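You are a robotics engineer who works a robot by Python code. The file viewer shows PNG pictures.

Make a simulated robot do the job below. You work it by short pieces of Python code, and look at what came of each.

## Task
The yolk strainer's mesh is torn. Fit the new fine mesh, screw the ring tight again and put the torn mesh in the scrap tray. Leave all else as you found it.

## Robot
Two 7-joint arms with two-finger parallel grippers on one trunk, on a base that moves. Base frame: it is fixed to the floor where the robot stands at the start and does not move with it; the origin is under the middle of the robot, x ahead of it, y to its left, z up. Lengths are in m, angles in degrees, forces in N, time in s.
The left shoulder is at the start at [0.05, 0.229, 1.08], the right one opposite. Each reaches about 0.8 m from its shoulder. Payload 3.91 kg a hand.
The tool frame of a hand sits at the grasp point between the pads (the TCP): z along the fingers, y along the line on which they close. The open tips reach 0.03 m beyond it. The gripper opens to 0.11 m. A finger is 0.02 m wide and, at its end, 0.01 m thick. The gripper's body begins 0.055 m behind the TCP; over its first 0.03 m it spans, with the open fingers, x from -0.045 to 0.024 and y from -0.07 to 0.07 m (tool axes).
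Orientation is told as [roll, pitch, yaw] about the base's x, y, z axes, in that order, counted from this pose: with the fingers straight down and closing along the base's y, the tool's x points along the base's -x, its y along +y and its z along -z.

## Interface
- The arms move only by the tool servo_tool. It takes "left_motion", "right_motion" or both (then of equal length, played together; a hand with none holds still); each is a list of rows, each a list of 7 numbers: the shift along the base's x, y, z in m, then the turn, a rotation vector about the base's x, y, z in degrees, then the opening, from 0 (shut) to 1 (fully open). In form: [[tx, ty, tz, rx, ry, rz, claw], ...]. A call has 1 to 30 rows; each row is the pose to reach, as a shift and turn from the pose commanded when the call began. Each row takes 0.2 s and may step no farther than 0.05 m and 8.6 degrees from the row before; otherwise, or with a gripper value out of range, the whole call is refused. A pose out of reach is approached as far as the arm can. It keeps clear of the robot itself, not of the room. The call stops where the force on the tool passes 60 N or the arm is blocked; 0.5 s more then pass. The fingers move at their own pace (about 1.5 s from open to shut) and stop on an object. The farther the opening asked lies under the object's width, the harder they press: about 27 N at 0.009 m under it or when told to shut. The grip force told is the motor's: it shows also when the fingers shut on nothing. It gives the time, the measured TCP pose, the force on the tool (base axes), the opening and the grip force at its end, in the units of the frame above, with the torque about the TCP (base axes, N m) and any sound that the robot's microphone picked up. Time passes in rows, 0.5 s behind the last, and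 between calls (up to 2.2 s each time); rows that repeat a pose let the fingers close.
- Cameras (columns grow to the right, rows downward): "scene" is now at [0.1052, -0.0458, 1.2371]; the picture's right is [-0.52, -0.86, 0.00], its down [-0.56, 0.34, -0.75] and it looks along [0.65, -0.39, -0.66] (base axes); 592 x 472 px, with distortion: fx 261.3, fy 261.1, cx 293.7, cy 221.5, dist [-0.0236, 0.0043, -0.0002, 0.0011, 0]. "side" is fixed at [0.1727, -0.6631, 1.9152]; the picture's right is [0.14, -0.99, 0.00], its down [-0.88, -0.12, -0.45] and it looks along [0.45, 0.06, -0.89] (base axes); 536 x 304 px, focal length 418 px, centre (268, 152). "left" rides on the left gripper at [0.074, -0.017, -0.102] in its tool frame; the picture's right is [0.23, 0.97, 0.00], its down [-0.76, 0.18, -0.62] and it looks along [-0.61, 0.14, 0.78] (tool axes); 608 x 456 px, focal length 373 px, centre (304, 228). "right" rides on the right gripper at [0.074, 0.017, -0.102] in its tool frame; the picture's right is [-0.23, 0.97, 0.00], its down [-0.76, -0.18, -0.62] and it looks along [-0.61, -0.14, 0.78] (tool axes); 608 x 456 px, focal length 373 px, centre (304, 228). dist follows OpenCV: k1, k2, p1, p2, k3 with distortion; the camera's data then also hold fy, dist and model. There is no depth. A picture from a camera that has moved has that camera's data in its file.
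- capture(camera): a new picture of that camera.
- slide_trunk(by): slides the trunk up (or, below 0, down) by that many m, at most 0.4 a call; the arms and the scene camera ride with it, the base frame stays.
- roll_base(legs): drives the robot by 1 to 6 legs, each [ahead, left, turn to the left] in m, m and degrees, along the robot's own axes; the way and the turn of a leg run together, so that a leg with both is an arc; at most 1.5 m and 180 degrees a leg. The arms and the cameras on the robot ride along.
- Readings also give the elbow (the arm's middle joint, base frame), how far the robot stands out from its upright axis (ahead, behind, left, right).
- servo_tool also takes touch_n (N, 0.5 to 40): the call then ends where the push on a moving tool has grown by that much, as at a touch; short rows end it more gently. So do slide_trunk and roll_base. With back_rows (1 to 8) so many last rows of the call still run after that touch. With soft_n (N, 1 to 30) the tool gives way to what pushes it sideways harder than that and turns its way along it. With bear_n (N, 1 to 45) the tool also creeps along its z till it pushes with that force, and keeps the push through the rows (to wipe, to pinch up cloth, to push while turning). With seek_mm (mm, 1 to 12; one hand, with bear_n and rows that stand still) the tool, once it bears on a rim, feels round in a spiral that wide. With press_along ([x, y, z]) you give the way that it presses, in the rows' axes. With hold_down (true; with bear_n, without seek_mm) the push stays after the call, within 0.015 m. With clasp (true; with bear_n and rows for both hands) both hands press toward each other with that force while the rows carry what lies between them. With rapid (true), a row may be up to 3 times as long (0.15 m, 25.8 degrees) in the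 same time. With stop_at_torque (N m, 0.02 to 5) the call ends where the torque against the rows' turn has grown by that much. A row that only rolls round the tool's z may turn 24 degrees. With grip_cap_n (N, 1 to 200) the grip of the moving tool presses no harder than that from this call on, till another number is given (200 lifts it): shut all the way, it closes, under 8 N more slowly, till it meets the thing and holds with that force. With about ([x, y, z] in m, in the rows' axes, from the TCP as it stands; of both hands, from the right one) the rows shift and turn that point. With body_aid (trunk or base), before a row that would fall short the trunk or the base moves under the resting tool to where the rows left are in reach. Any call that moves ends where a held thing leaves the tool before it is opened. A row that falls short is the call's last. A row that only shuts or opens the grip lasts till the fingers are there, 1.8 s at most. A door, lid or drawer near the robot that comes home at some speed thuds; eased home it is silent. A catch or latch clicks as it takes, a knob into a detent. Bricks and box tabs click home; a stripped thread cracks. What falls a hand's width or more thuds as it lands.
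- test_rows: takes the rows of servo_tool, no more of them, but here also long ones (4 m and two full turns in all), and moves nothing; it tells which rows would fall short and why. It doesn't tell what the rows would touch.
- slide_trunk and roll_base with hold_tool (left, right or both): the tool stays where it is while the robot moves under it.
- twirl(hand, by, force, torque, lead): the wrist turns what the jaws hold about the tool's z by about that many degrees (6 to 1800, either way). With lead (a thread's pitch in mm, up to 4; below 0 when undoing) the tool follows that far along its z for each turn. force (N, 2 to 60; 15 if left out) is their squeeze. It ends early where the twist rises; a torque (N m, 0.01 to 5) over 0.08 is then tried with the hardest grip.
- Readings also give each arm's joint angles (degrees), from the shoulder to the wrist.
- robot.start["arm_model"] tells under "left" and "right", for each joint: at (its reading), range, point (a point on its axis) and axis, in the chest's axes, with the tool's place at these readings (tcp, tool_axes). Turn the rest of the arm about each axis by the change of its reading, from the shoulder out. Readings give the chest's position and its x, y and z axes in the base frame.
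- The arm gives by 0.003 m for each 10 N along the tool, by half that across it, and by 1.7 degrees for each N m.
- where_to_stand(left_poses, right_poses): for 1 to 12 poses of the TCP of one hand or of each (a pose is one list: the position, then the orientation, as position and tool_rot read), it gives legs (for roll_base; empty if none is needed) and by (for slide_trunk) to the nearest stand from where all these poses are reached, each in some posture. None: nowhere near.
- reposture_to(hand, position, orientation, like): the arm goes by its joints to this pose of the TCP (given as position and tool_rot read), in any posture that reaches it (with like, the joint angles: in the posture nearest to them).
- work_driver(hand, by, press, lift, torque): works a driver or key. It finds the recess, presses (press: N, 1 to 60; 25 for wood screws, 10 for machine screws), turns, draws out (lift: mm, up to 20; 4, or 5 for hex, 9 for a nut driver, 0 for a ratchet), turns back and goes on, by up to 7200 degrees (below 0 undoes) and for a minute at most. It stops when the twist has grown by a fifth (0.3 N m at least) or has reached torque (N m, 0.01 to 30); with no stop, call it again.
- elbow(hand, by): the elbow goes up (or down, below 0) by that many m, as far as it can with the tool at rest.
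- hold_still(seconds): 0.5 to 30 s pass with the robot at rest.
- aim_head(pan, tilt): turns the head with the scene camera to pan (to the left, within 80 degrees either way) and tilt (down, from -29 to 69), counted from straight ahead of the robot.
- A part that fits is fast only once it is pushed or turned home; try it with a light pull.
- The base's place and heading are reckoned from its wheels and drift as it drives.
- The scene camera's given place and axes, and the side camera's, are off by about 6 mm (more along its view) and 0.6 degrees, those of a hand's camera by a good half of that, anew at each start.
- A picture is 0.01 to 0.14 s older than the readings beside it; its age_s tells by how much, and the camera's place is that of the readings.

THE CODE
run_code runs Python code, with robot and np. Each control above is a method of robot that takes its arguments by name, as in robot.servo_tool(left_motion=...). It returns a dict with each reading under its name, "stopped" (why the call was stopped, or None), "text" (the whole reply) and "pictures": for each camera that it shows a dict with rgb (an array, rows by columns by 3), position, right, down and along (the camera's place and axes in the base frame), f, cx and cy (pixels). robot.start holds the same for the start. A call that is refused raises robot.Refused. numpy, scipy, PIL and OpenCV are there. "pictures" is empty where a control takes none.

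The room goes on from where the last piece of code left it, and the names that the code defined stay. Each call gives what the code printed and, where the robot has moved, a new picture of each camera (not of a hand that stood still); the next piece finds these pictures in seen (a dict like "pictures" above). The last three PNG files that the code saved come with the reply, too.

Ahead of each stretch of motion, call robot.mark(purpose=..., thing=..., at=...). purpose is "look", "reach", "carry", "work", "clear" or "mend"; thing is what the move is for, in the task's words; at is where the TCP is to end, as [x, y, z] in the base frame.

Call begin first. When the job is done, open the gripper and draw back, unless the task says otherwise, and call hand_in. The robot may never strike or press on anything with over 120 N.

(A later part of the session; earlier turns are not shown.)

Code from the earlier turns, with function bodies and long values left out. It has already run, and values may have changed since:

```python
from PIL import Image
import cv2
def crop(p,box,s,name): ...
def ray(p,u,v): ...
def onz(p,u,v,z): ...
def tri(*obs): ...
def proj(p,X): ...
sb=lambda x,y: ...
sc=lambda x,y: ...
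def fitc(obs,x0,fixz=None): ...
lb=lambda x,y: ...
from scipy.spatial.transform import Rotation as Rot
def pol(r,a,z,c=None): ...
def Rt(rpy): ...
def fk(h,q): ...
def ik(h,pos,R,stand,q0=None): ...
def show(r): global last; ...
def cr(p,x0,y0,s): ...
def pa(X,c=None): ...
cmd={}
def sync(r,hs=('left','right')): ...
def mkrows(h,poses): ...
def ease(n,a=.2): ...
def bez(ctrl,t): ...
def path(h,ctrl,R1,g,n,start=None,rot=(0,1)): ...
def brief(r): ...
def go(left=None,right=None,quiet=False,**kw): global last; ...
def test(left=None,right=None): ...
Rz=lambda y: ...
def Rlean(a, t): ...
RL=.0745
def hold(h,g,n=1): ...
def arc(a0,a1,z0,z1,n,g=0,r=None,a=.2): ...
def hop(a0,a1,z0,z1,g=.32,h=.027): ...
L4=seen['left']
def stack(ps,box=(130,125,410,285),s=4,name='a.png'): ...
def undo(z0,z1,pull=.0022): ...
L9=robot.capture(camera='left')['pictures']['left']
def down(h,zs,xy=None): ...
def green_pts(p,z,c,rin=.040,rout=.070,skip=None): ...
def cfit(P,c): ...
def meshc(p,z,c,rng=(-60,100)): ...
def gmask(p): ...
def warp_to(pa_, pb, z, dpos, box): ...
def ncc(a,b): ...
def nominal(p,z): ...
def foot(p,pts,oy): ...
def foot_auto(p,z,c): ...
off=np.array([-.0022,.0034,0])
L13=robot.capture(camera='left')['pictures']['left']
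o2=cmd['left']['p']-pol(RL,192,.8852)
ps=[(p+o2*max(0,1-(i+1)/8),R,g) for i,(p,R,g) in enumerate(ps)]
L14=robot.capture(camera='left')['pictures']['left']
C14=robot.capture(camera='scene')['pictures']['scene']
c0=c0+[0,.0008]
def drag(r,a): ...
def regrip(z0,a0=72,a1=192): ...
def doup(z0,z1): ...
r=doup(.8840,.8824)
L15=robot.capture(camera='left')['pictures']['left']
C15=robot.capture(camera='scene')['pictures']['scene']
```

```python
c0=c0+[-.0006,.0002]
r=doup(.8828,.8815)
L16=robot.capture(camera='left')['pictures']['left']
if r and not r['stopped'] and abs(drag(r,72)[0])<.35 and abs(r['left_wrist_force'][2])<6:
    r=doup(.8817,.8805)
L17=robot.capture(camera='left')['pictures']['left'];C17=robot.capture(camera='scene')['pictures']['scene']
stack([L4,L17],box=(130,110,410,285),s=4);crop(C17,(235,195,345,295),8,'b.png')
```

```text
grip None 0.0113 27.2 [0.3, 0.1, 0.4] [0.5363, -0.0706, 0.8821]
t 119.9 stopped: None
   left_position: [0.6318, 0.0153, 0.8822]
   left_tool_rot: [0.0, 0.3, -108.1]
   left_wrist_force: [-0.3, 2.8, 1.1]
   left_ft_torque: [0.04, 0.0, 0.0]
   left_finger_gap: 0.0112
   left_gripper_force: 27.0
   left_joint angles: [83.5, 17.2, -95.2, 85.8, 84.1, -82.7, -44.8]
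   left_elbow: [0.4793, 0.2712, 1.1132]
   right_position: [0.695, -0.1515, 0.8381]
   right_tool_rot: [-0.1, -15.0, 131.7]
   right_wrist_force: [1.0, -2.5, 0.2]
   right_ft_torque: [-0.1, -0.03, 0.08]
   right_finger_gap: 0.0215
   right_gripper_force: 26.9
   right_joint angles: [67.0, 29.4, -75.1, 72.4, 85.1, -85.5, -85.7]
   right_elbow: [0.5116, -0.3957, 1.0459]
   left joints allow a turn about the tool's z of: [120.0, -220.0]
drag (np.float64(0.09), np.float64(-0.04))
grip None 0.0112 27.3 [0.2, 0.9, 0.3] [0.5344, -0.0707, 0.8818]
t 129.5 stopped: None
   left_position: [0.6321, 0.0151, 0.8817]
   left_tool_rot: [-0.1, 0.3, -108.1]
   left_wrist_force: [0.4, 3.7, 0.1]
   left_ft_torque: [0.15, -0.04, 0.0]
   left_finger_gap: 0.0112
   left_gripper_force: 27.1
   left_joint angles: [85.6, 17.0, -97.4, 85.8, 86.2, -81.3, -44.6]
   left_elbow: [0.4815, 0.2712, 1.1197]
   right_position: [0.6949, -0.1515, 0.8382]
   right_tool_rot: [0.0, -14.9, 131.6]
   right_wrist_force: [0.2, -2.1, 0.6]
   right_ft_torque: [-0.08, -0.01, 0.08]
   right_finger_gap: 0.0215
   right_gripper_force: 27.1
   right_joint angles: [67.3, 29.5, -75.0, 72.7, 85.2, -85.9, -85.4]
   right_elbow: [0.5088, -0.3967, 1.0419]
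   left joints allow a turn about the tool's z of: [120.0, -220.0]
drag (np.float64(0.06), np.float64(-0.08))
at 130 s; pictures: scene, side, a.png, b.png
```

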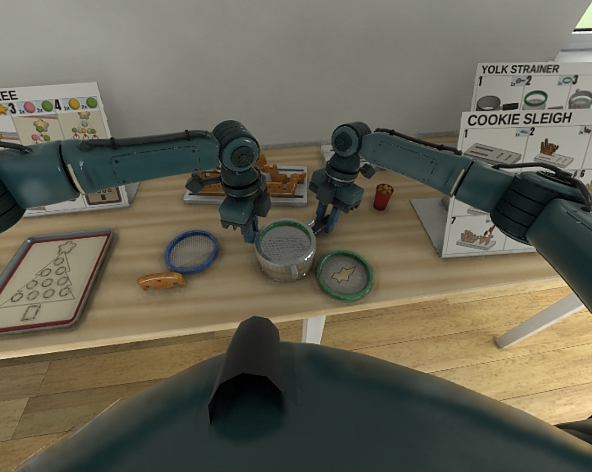

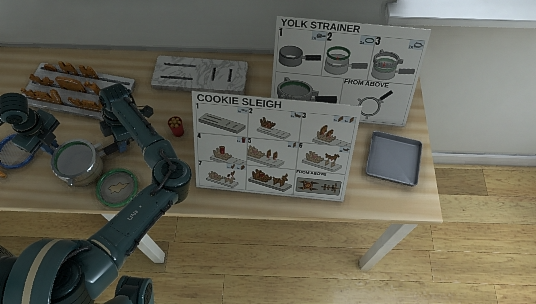

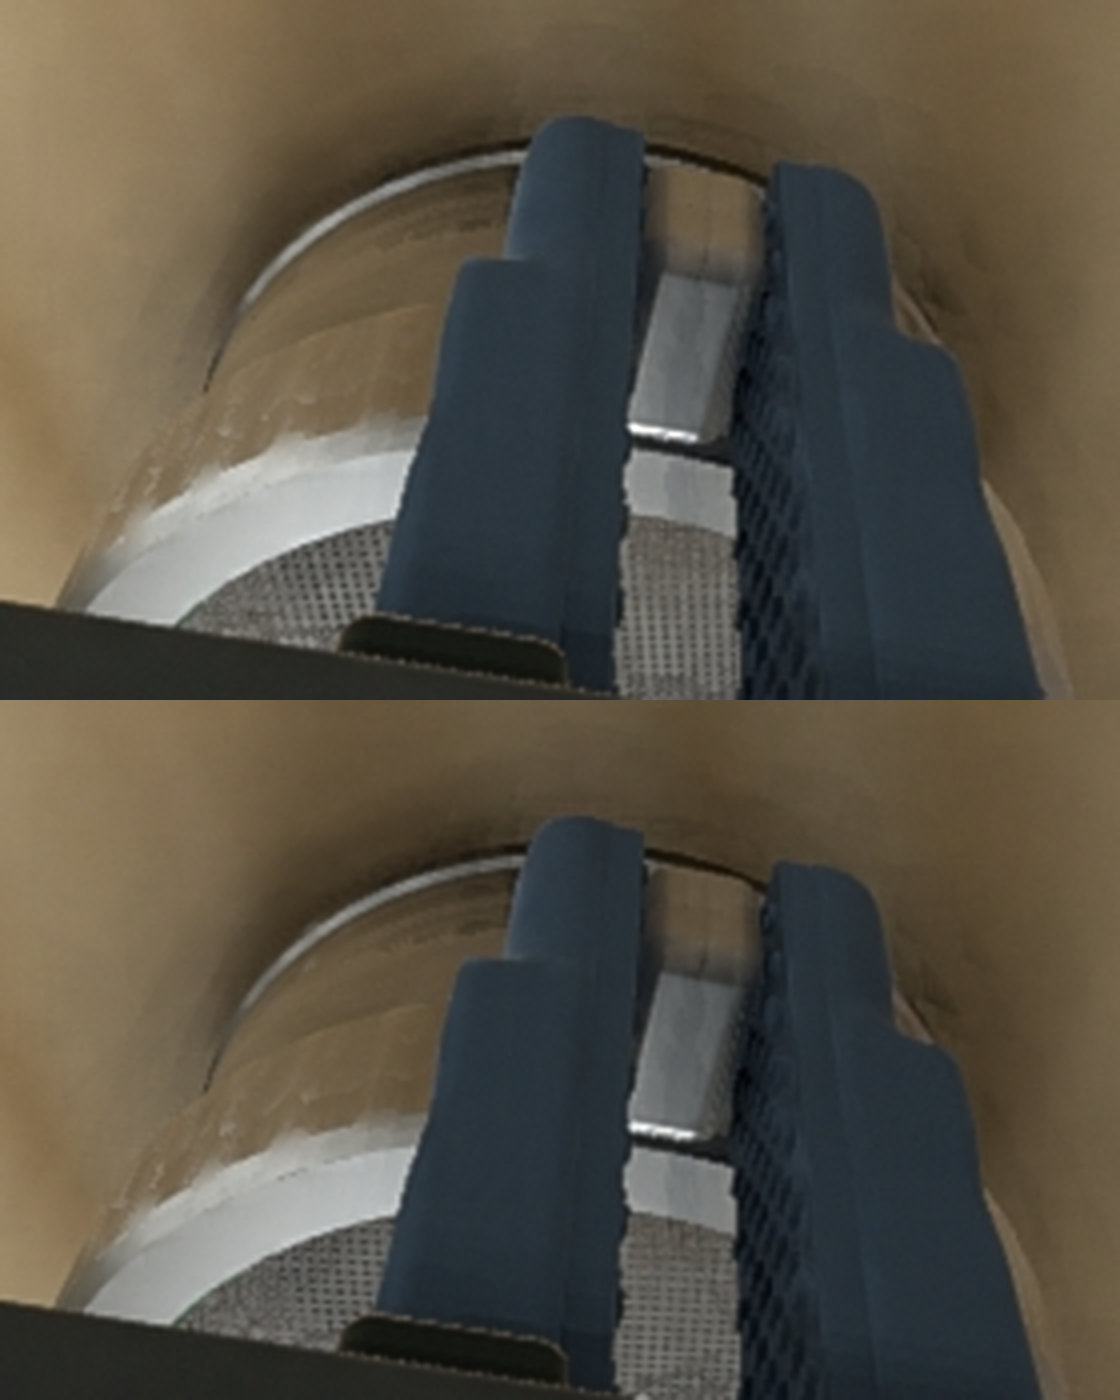

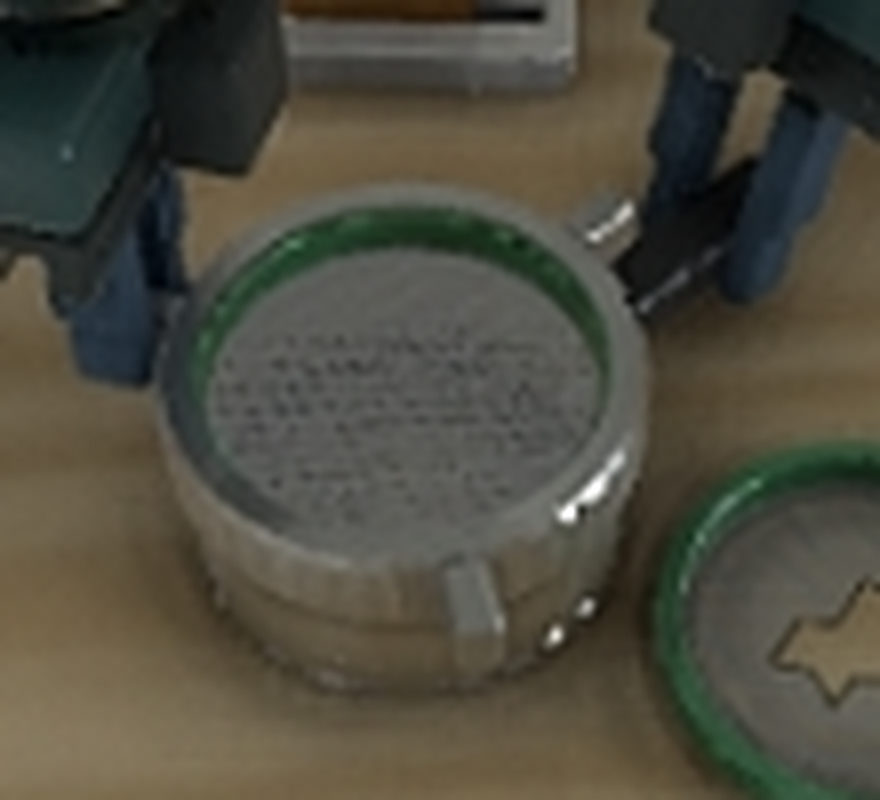

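```python
c0=c0+[0,.0003]
def ang(r):
    y=r['left_tool_rot'][2];return (y+180)%360
if regrip(.8808):
    robot.mark(purpose='work',thing='ring',at=list(pol(RL,72,.8797)))
    r=go(arc(192,72,.8808,.8797,30,a=.05),stop_at_torque=.4,touch_n=7);print('drag',drag(r,ang(r)),ang(r))
```

```text
grip None 0.0113 27.0 [-0.6, -0.4, -0.9] [0.536, -0.0706, 0.8809]
t 138.3 stopped: stopped in row 13 (left hand): the torque grew by the amount asked; the commanded pose is now the measured one
   left_position: [0.5487, -0.0125, 0.8797]
   left_tool_rot: [-0.1, 0.1, -34.6]
   left_wrist_force: [0.1, -0.3, 0.4]
   left_ft_torque: [-0.03, 0.01, -0.01]
   left_finger_gap: 0.0112
   left_gripper_force: 27.2
   left_joint angles: [84.8, 18.3, -98.3, 103.5, 82.9, -81.4, 45.5]
   left_elbow: [0.4788, 0.2785, 1.1156]
   right_position: [0.695, -0.1513, 0.8382]
   right_tool_rot: [-0.1, -15.1, 131.0]
   right_wrist_force: [0.1, -0.7, 0.4]
   right_ft_torque: [0.02, -0.02, 0.11]
   right_finger_gap: 0.0215
   right_gripper_force: 27.2
   right_joint angles: [67.1, 29.5, -75.0, 72.7, 85.1, -85.6, -84.9]
   right_elbow: [0.5088, -0.3956, 1.0453]
   left joints allow a turn about the tool's z of: [210.0, -140.0]
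   stopped in row 13 (left hand): the torque grew by the amount asked; the commanded pose is now the measured one
drag (np.float64(0.0), np.float64(0.06)) 145.4
at 138 s; pictures: scene, left, side
```

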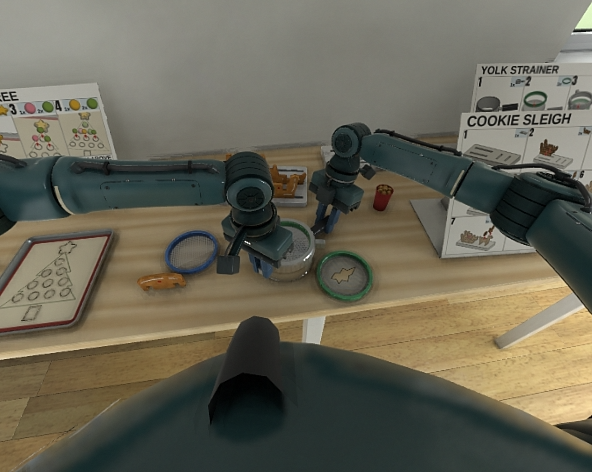

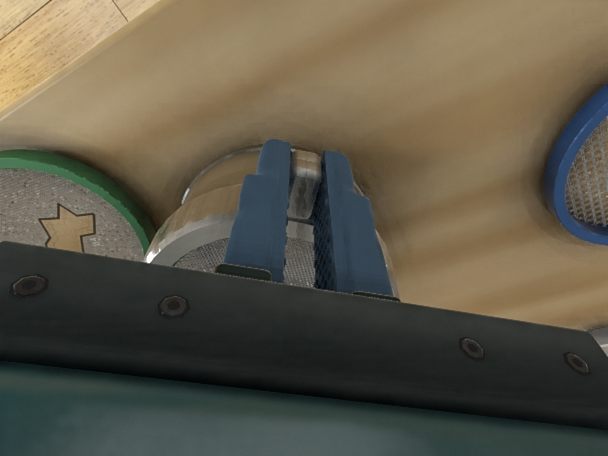

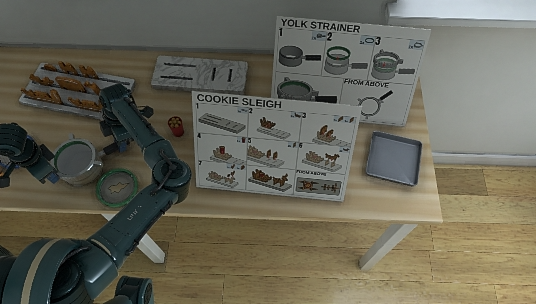

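```python
def turn_from_here(da,n):
    p,R=cmd['left']['p'],cmd['left']['R'];cc=np.r_[c0,p[2]]
    out=[]
    for i in range(1,n+1):
        Q=Rot.from_euler('z',da*i/n,degrees=True).as_matrix()
        out.append((cc+Q@(p-cc),Q@R,0))
    return out
robot.mark(purpose='work',thing='ring',at=list(pol(RL,141,.8797)))
r=go(turn_from_here(-4,4));print('drag',drag(r,ang(r)),ang(r))
```

```text
t 139.4 stopped: None
   left_position: [0.5521, -0.0086, 0.8797]
   left_tool_rot: [-0.2, 0.1, -37.6]
   left_wrist_force: [1.1, -1.4, -0.4]
   left_ft_torque: [0.01, 0.1, 0.49]
   left_finger_gap: 0.0113
   left_gripper_force: 26.8
   left_joint angles: [84.9, 18.7, -98.3, 103.1, 83.1, -81.4, 41.8]
   left_elbow: [0.4758, 0.2775, 1.1163]
   right_position: [0.6947, -0.1515, 0.8382]
   right_tool_rot: [0.0, -15.0, 130.1]
   right_wrist_force: [-0.8, -0.1, 1.2]
   right_ft_torque: [-0.19, -0.02, -0.42]
   right_finger_gap: 0.0215
   right_gripper_force: 27.0
   right_joint angles: [67.0, 29.7, -74.9, 73.0, 85.0, -85.4, -83.8]
   right_elbow: [0.5086, -0.3978, 1.0422]
   left joints allow a turn about the tool's z of: [210.0, -130.0]
drag (np.float64(0.52), np.float64(-0.51)) 142.4
at 139 s; pictures: scene, left, side
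```

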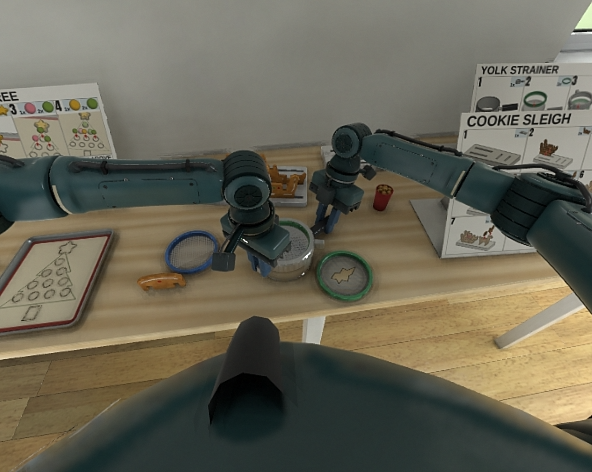

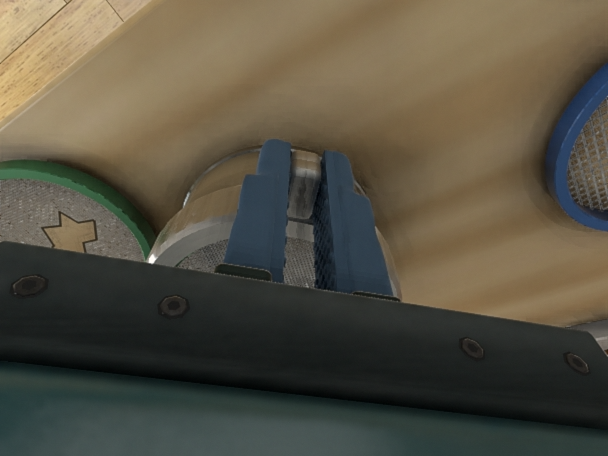

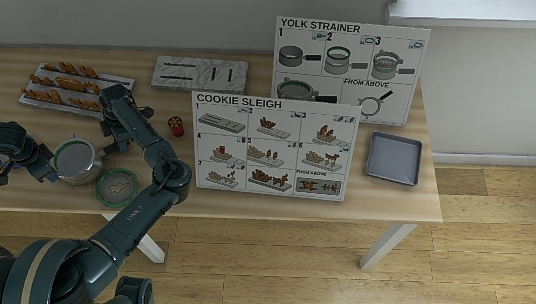

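```python
Ra=robot.capture(camera='right')['pictures']['right'];La=robot.capture(camera='left')['pictures']['left']
r=go(turn_from_here(-4,4));print('drag',drag(r,ang(r)),ang(r))
Rb=robot.capture(camera='right')['pictures']['right'];Lb=robot.capture(camera='left')['pictures']['left']
stack([La,Lb],box=(130,130,410,295),s=4);stack([Ra,Rb],box=(200,100,440,310),s=3,name='b.png')
```

```text
t 140.6 stopped: None
   left_position: [0.555, -0.0032, 0.88]
   left_tool_rot: [-0.2, 0.1, -41.4]
   left_wrist_force: [-1.1, -0.8, 0.9]
   left_ft_torque: [-0.04, -0.01, 0.51]
   left_finger_gap: 0.0114
   left_gripper_force: 27.1
   left_joint angles: [85.0, 19.2, -98.4, 102.7, 83.2, -81.4, 36.9]
   left_elbow: [0.4746, 0.2845, 1.117]
   right_position: [0.6949, -0.1514, 0.8382]
   right_tool_rot: [0.0, -15.0, 129.7]
   right_wrist_force: [-0.6, -0.7, -0.4]
   right_ft_torque: [-0.1, 0.04, -0.55]
   right_finger_gap: 0.0216
   right_gripper_force: 26.7
   right_joint angles: [67.0, 29.7, -74.9, 73.0, 85.0, -85.4, -83.7]
   right_elbow: [0.5086, -0.3978, 1.0422]
   left joints allow a turn about the tool's z of: [200.0, -150.0]
drag (np.float64(0.61), np.float64(-0.67)) 138.6
at 141 s; pictures: scene, left, side, a.png, b.png
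```

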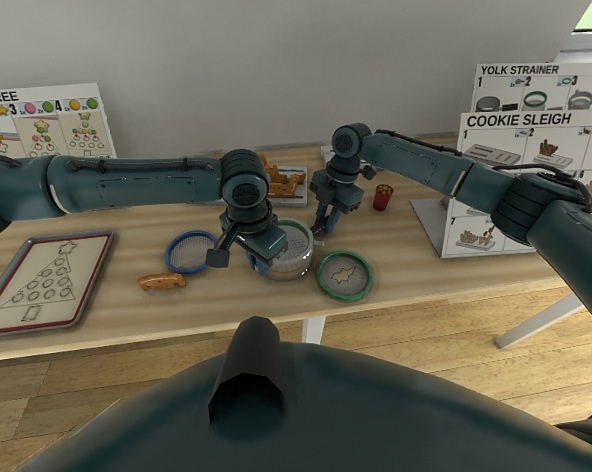

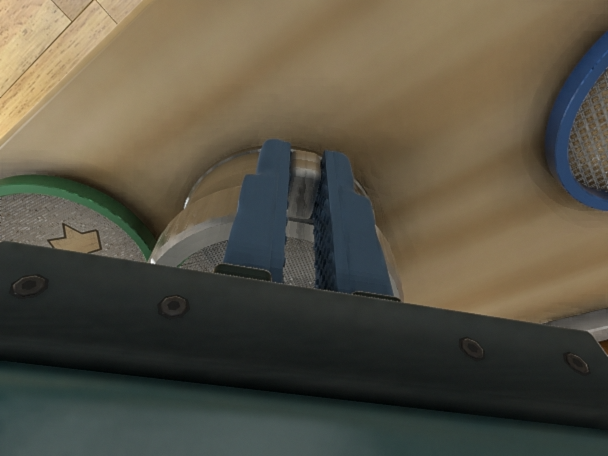

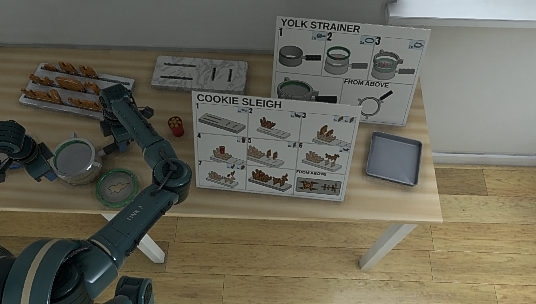

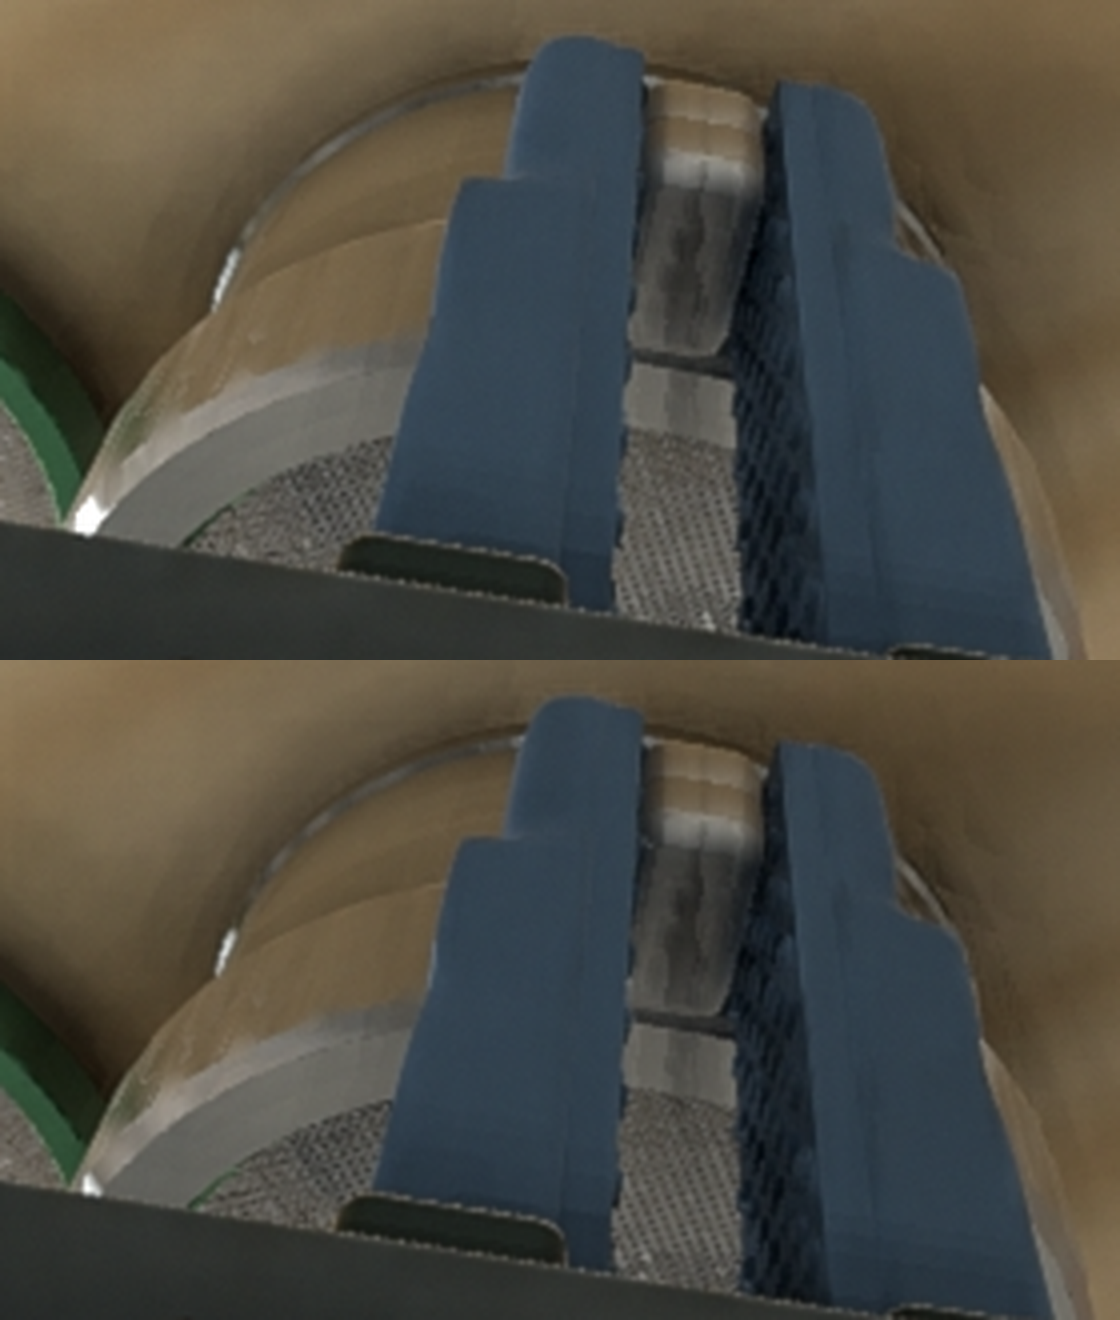

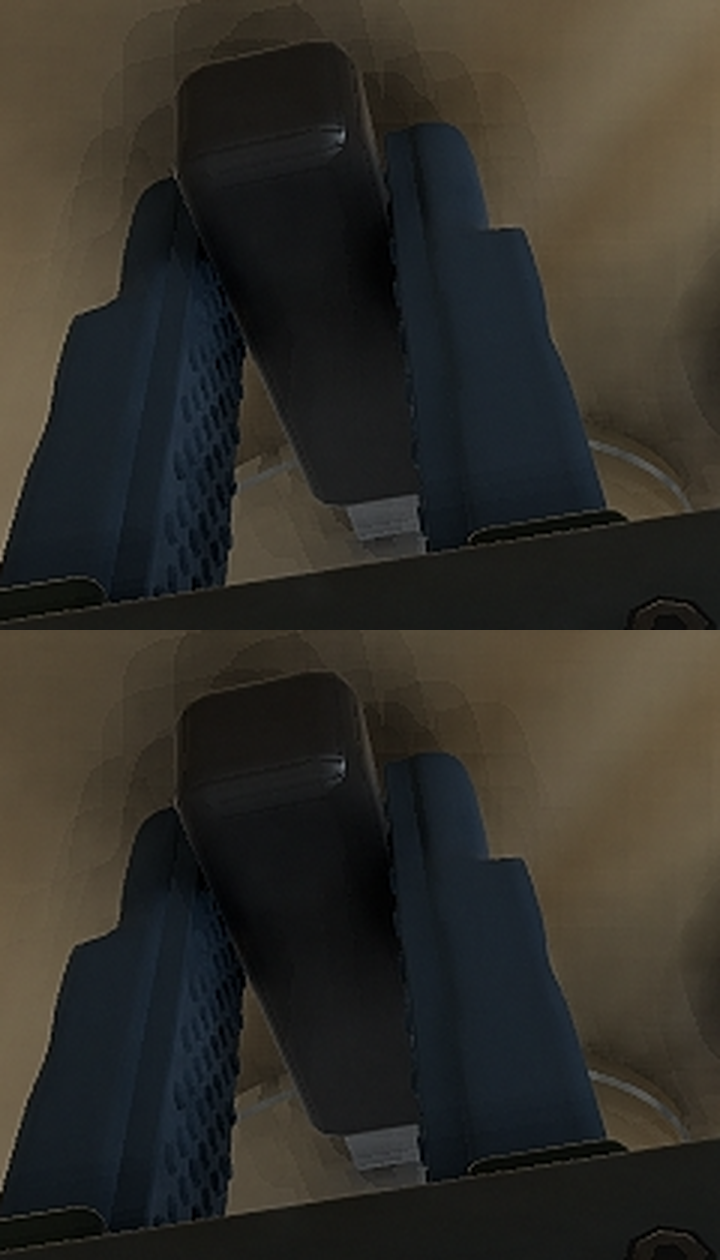

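```python
r=go(turn_from_here(-6,5));print('drag',drag(r,ang(r)),ang(r))
```

```text
t 141.9 stopped: None
   left_position: [0.5596, 0.0008, 0.8797]
   left_tool_rot: [0.0, 0.1, -47.3]
   left_wrist_force: [-0.3, -1.4, 0.2]
   left_ft_torque: [0.02, 0.01, 0.67]
   left_finger_gap: 0.0121
   left_gripper_force: 27.4
   left_joint angles: [85.1, 19.8, -98.4, 102.2, 83.4, -81.3, 29.8]
   left_elbow: [0.4729, 0.2845, 1.1195]
   right_position: [0.6948, -0.1512, 0.8382]
   right_tool_rot: [-0.1, -15.0, 129.5]
   right_wrist_force: [-0.8, 0.5, 0.2]
   right_ft_torque: [-0.05, -0.05, -0.73]
   right_finger_gap: 0.0216
   right_gripper_force: 26.4
   right_joint angles: [66.9, 29.7, -74.8, 73.1, 85.0, -85.2, -83.4]
   right_elbow: [0.5104, -0.3975, 1.0426]
   left joints allow a turn about the tool's z of: [200.0, -140.0]
drag (np.float64(0.76), np.float64(-0.76)) 132.7
at 142 s; pictures: scene, left, side
```

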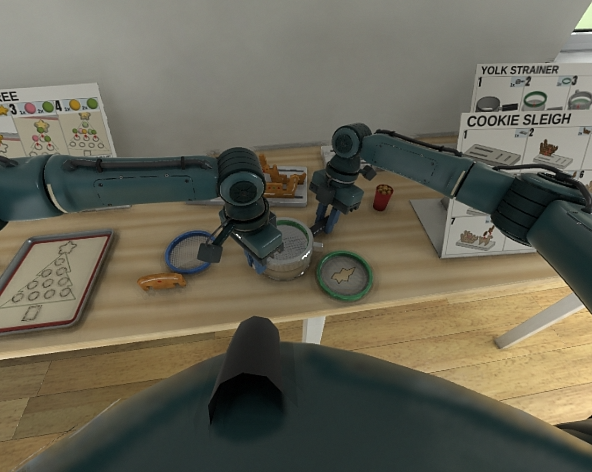

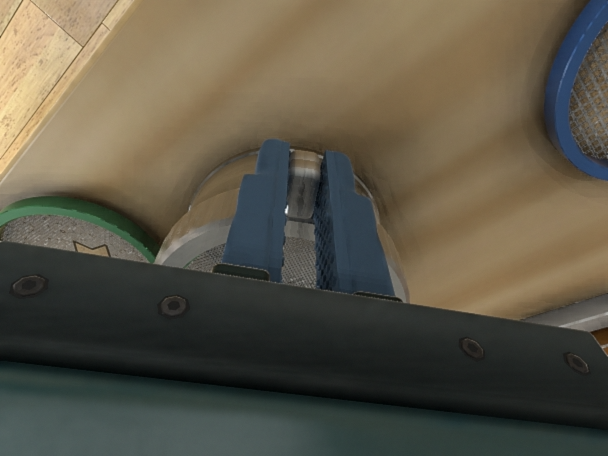

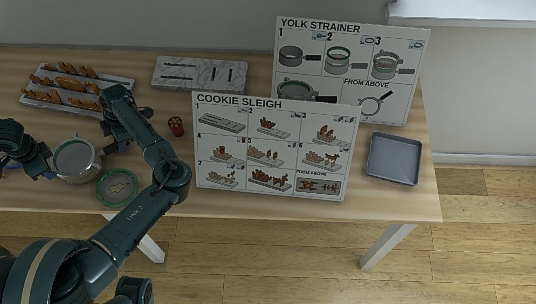

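```python
Lc=robot.capture(camera='left')['pictures']['left'];Rc=robot.capture(camera='right')['pictures']['right'];Cc=robot.capture(camera='scene')['pictures']['scene']
stack([Lb,Lc],box=(130,130,420,295),s=4);stack([Rb,Rc],box=(200,100,440,310),s=3,name='b.png')
def topview(p,z,c,half=.07,res=.0001):
    xs=np.arange(-half,half,res);X,Y=np.meshgrid(xs,xs)
    W=np.stack([c[0]-Y,c[1]-X,np.full_like(X,z)],-1)
    uv=proj(p,W.reshape(-1,3)).reshape(*X.shape,2).astype(np.float32)
    return cv2.remap(p['rgb'],uv[...,0],uv[...,1],cv2.INTER_CUBIC)
Image.fromarray(np.hstack([topview(p,.866,c0,.09,.0003) for p in (La,Lb,Lc)])).save('c.png')
```

```text
at 142 s; pictures: a.png, b.png, c.png
```

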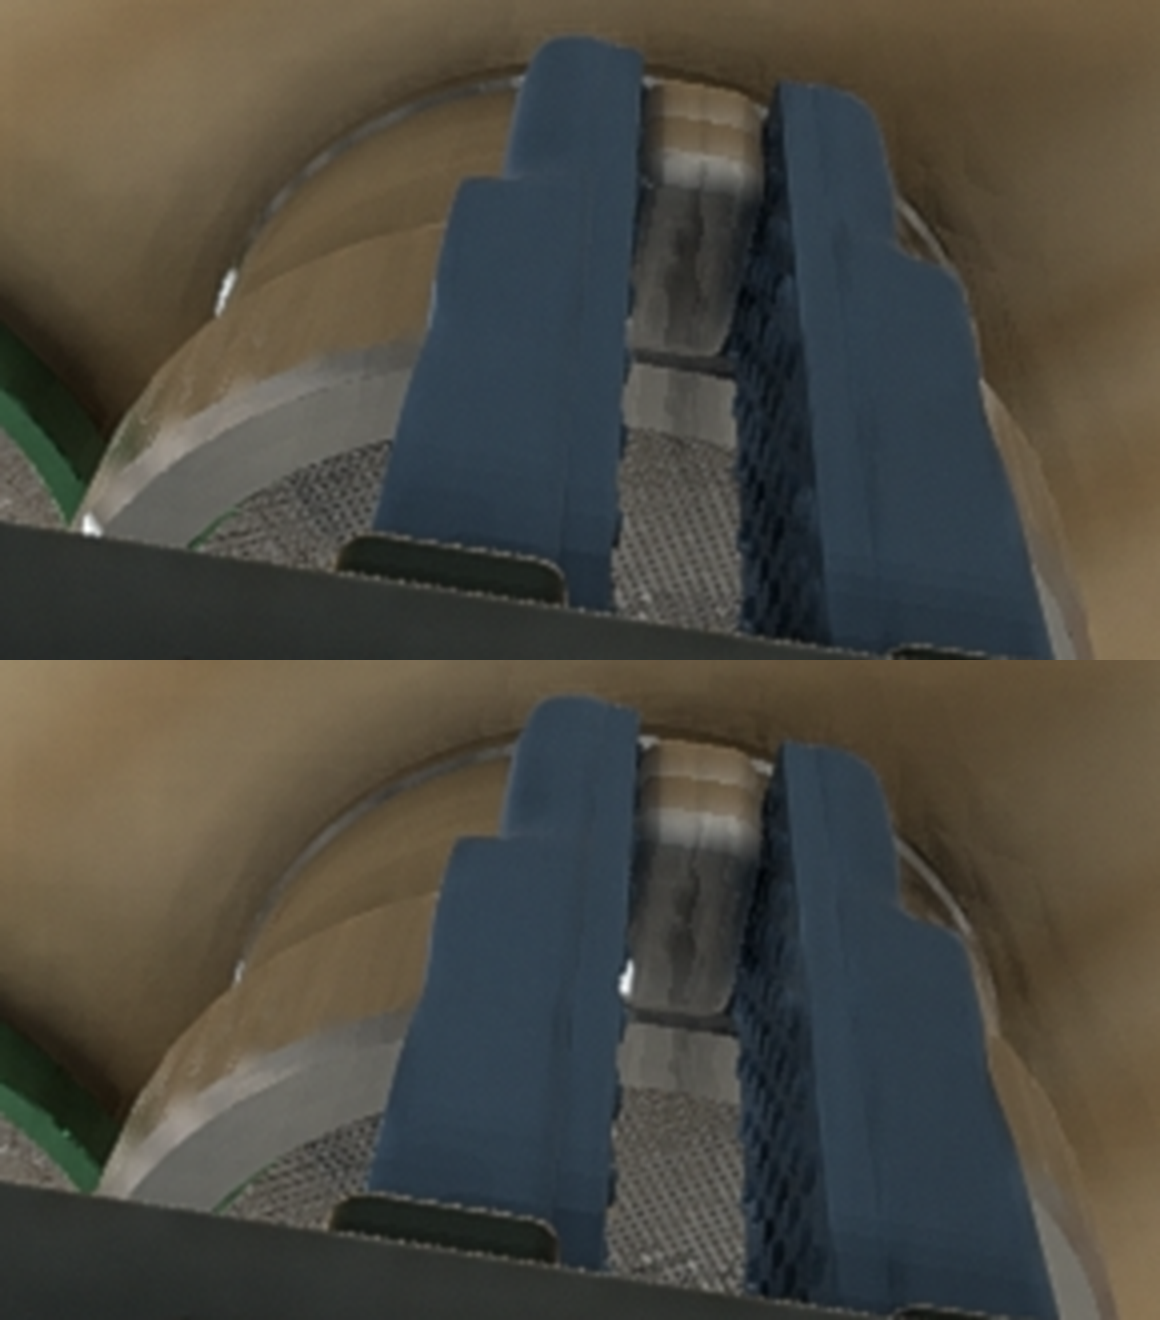

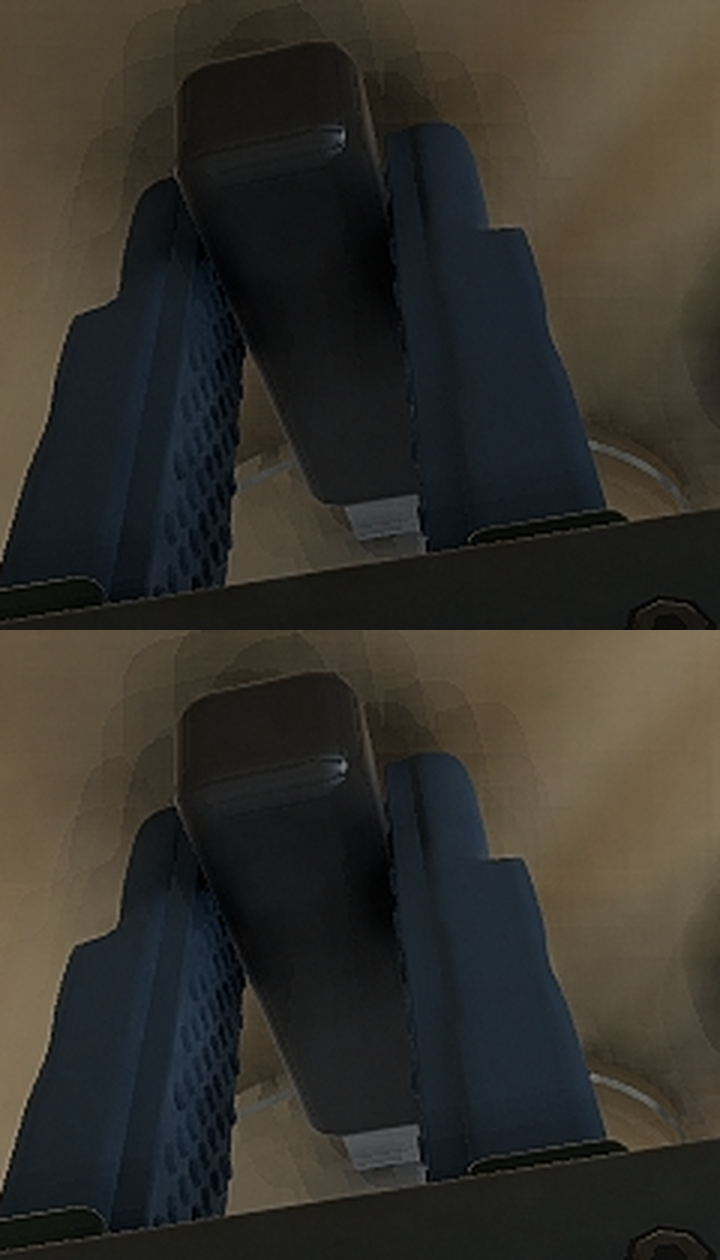

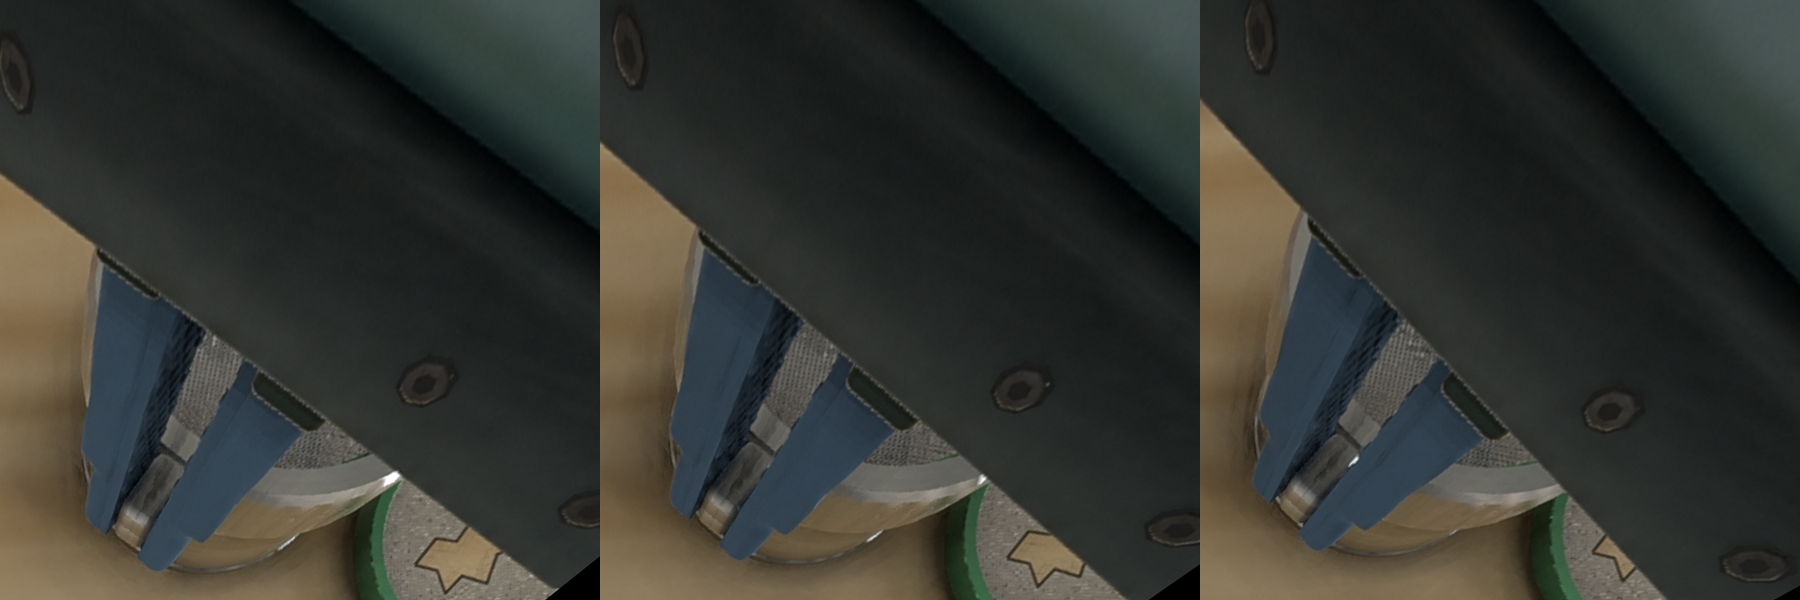

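```python
p,R=cmd['left']['p'],cmd['left']['R'];cc=np.r_[c0,p[2]]
ps=[]
for i,(da,dy,dz) in enumerate([(0,0,-.002),(-1,-.5,-.0033),(-2,-1.2,-.0033),(-3,-2,-.0033),(-4,-2.8,-.0033),(-4.8,-3.5,-.0033)]):
    Q=Rot.from_euler('z',da,degrees=True).as_matrix();Y=Rot.from_euler('z',dy,degrees=True).as_matrix()
    ps.append((cc+Q@(p-cc)+[0,0,dz],Y@R,0))
r=go(ps);print('drag',drag(r,ang(r)),ang(r))
Ld=robot.capture(camera='left')['pictures']['left'];Rd=robot.capture(camera='right')['pictures']['right']
stack([Lc,Ld],box=(130,130,420,295),s=4);stack([Rc,Rd],box=(200,100,440,310),s=3,name='b.png')
```

```text
t 143.3 stopped: None
   left_position: [0.5631, 0.003, 0.8806]
   left_tool_rot: [-0.2, 0.1, -51.3]
   left_wrist_force: [-3.4, -1.6, 6.4]
   left_ft_torque: [0.05, 0.07, 0.49]
   left_finger_gap: 0.0122
   left_gripper_force: 27.2
   left_joint angles: [85.0, 20.2, -98.3, 101.6, 83.6, -81.1, 25.0]
   left_elbow: [0.4743, 0.2858, 1.1174]
   right_position: [0.6949, -0.1514, 0.8382]
   right_tool_rot: [-0.2, -15.0, 129.5]
   right_wrist_force: [1.4, 0.1, -0.3]
   right_ft_torque: [0.03, -0.05, -0.77]
   right_finger_gap: 0.0219
   right_gripper_force: 26.9
   right_joint angles: [66.9, 29.8, -74.8, 73.0, 84.9, -85.2, -83.3]
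   right_elbow: [0.5104, -0.3975, 1.0426]
   left joints allow a turn about the tool's z of: [190.0, -150.0]
drag (np.float64(0.76), np.float64(-0.62)) 128.7
at 143 s; pictures: scene, left, side, a.png, b.png
```

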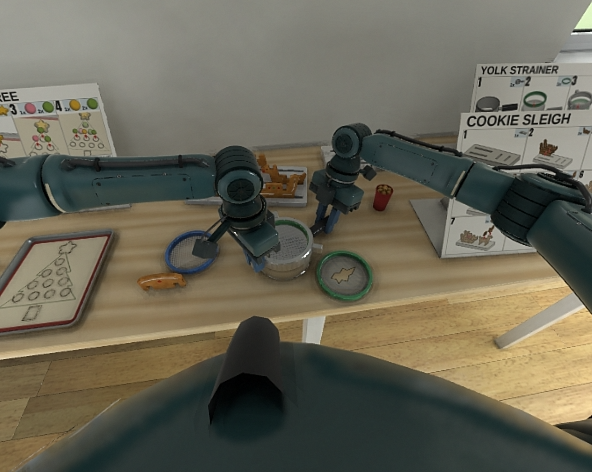

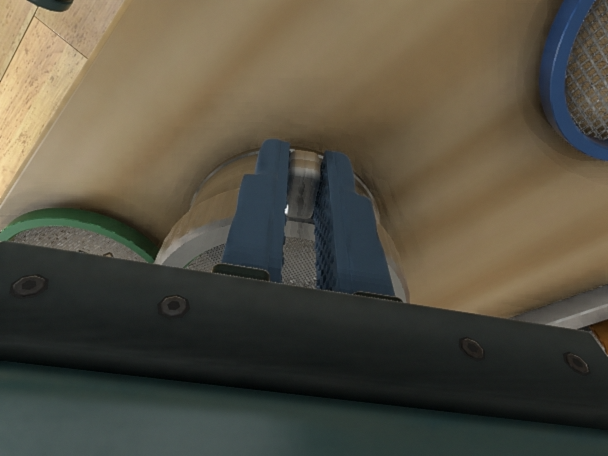

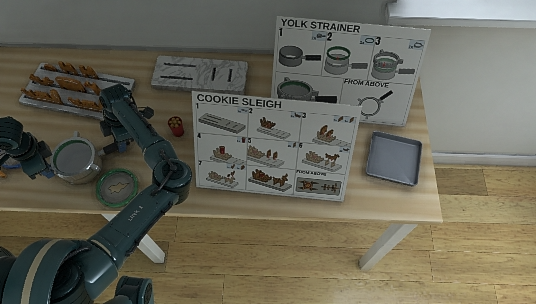

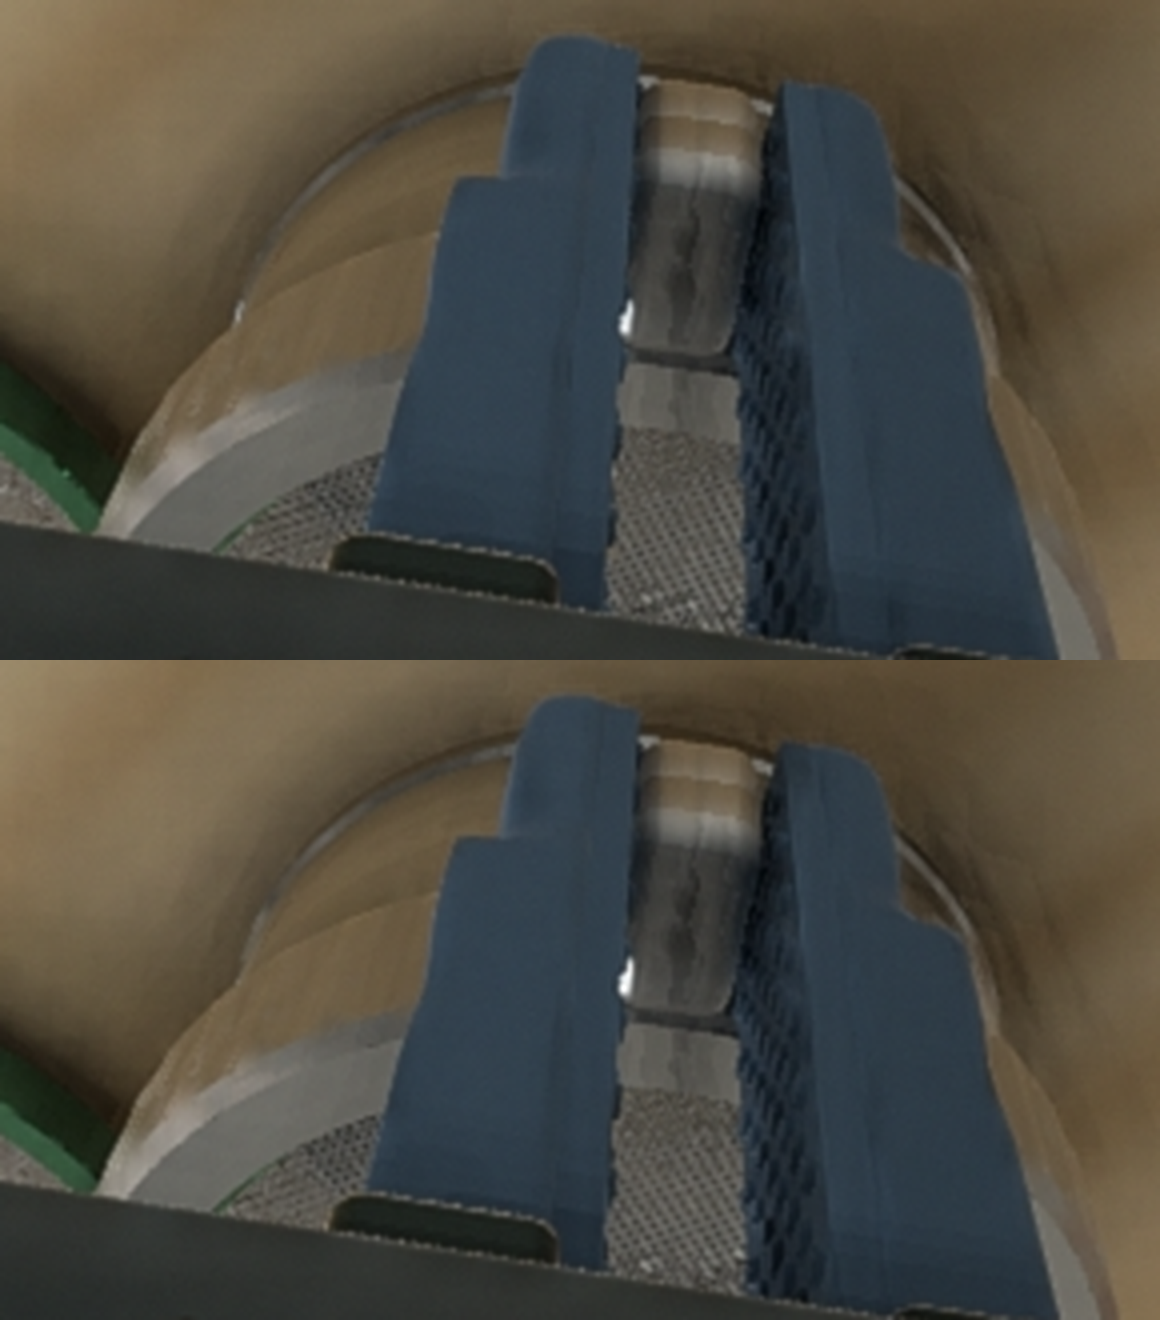

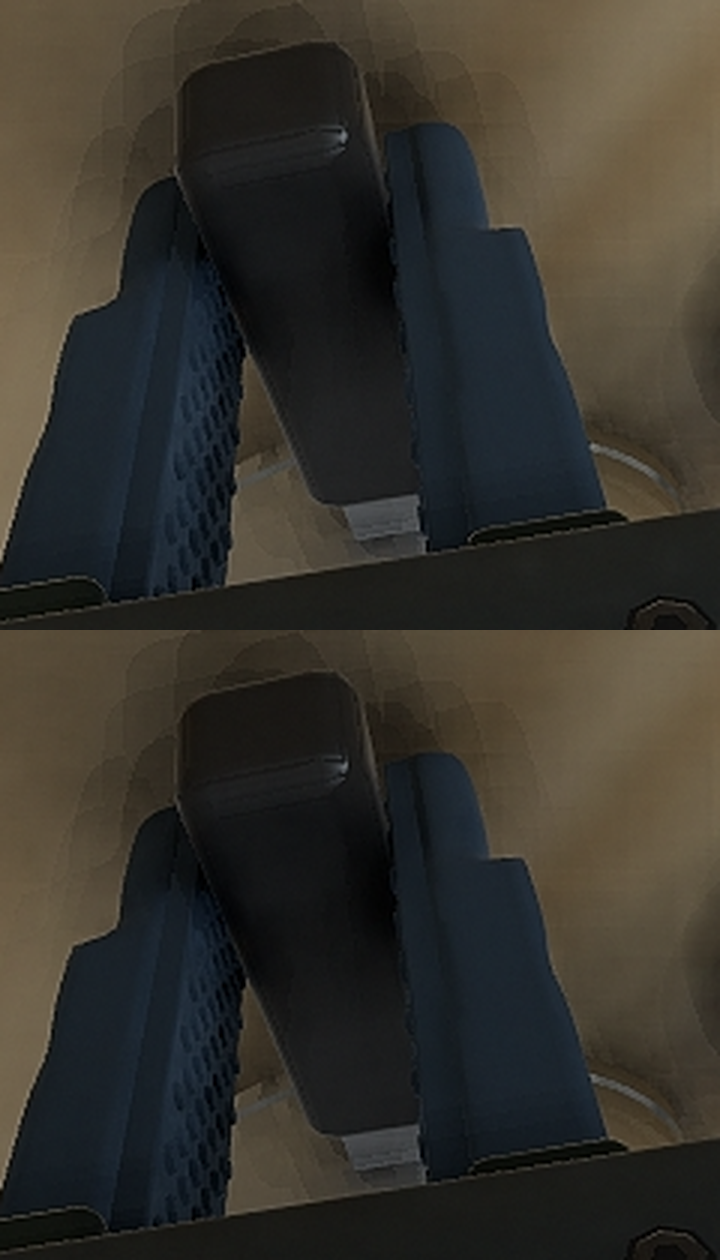

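```python
print([k for k in last.keys()])
p,R=cmd['left']['p'],cmd['left']['R'];cc=np.r_[c0,p[2]]
ps=[]
for da,dy in [(-1.2,-1),(-2.5,-2.1),(-3.8,-3.2),(-5,-4.3)]:
    Q=Rot.from_euler('z',da,degrees=True).as_matrix();Y=Rot.from_euler('z',dy,degrees=True).as_matrix()
    ps.append((cc+Q@(p-cc),Y@R,0))
r=go(ps);print('drag',drag(r,ang(r)),ang(r))
Le=robot.capture(camera='left')['pictures']['left'];Re=robot.capture(camera='right')['pictures']['right']
stack([Ld,Le],box=(130,130,420,295),s=4);stack([Rd,Re],box=(200,100,440,310),s=3,name='b.png')
```

```text
['stopped', 'text', 'time', 'left_position', 'left_tool_rot', 'left_wrist_force', 'left_ft_torque', 'left_finger_gap', 'left_gripper_force', 'left_joint angles', 'left_elbow', 'right_position', 'right_tool_rot', 'right_wrist_force', 'right_ft_torque', 'right_finger_gap', 'right_gripper_force', 'right_joint angles', 'right_elbow', "left joints allow a turn about the tool's z of", 'trunk travel left (down, up)', 'robot x, y, heading', 'stands out', 'chest position', 'chest axes', 'head pan, tilt', 'pictures']
t 144.4 stopped: None
   left_position: [0.5696, 0.0084, 0.8787]
   left_tool_rot: [-0.3, -0.1, -55.6]
   left_wrist_force: [-4.8, -1.1, 7.1]
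   left_ft_torque: [-0.06, -0.01, 0.47]
   left_finger_gap: 0.0122
   left_gripper_force: 27.0
   left_joint angles: [85.1, 20.7, -98.3, 100.7, 83.9, -81.0, 19.0]
   left_elbow: [0.4732, 0.2901, 1.1196]
   right_position: [0.695, -0.1515, 0.8382]
   right_tool_rot: [-0.2, -15.0, 129.4]
   right_wrist_force: [2.0, 0.2, -0.9]
   right_ft_torque: [0.09, -0.04, -0.72]
   right_finger_gap: 0.022
   right_gripper_force: 26.6
   right_joint angles: [66.9, 29.8, -74.8, 73.1, 84.9, -85.1, -83.3]
   right_elbow: [0.5078, -0.3949, 1.0417]
   left joints allow a turn about the tool's z of: [190.0, -150.0]
drag (np.float64(0.81), np.float64(-0.51)) 124.4
at 144 s; pictures: scene, left, side, a.png, b.png
```

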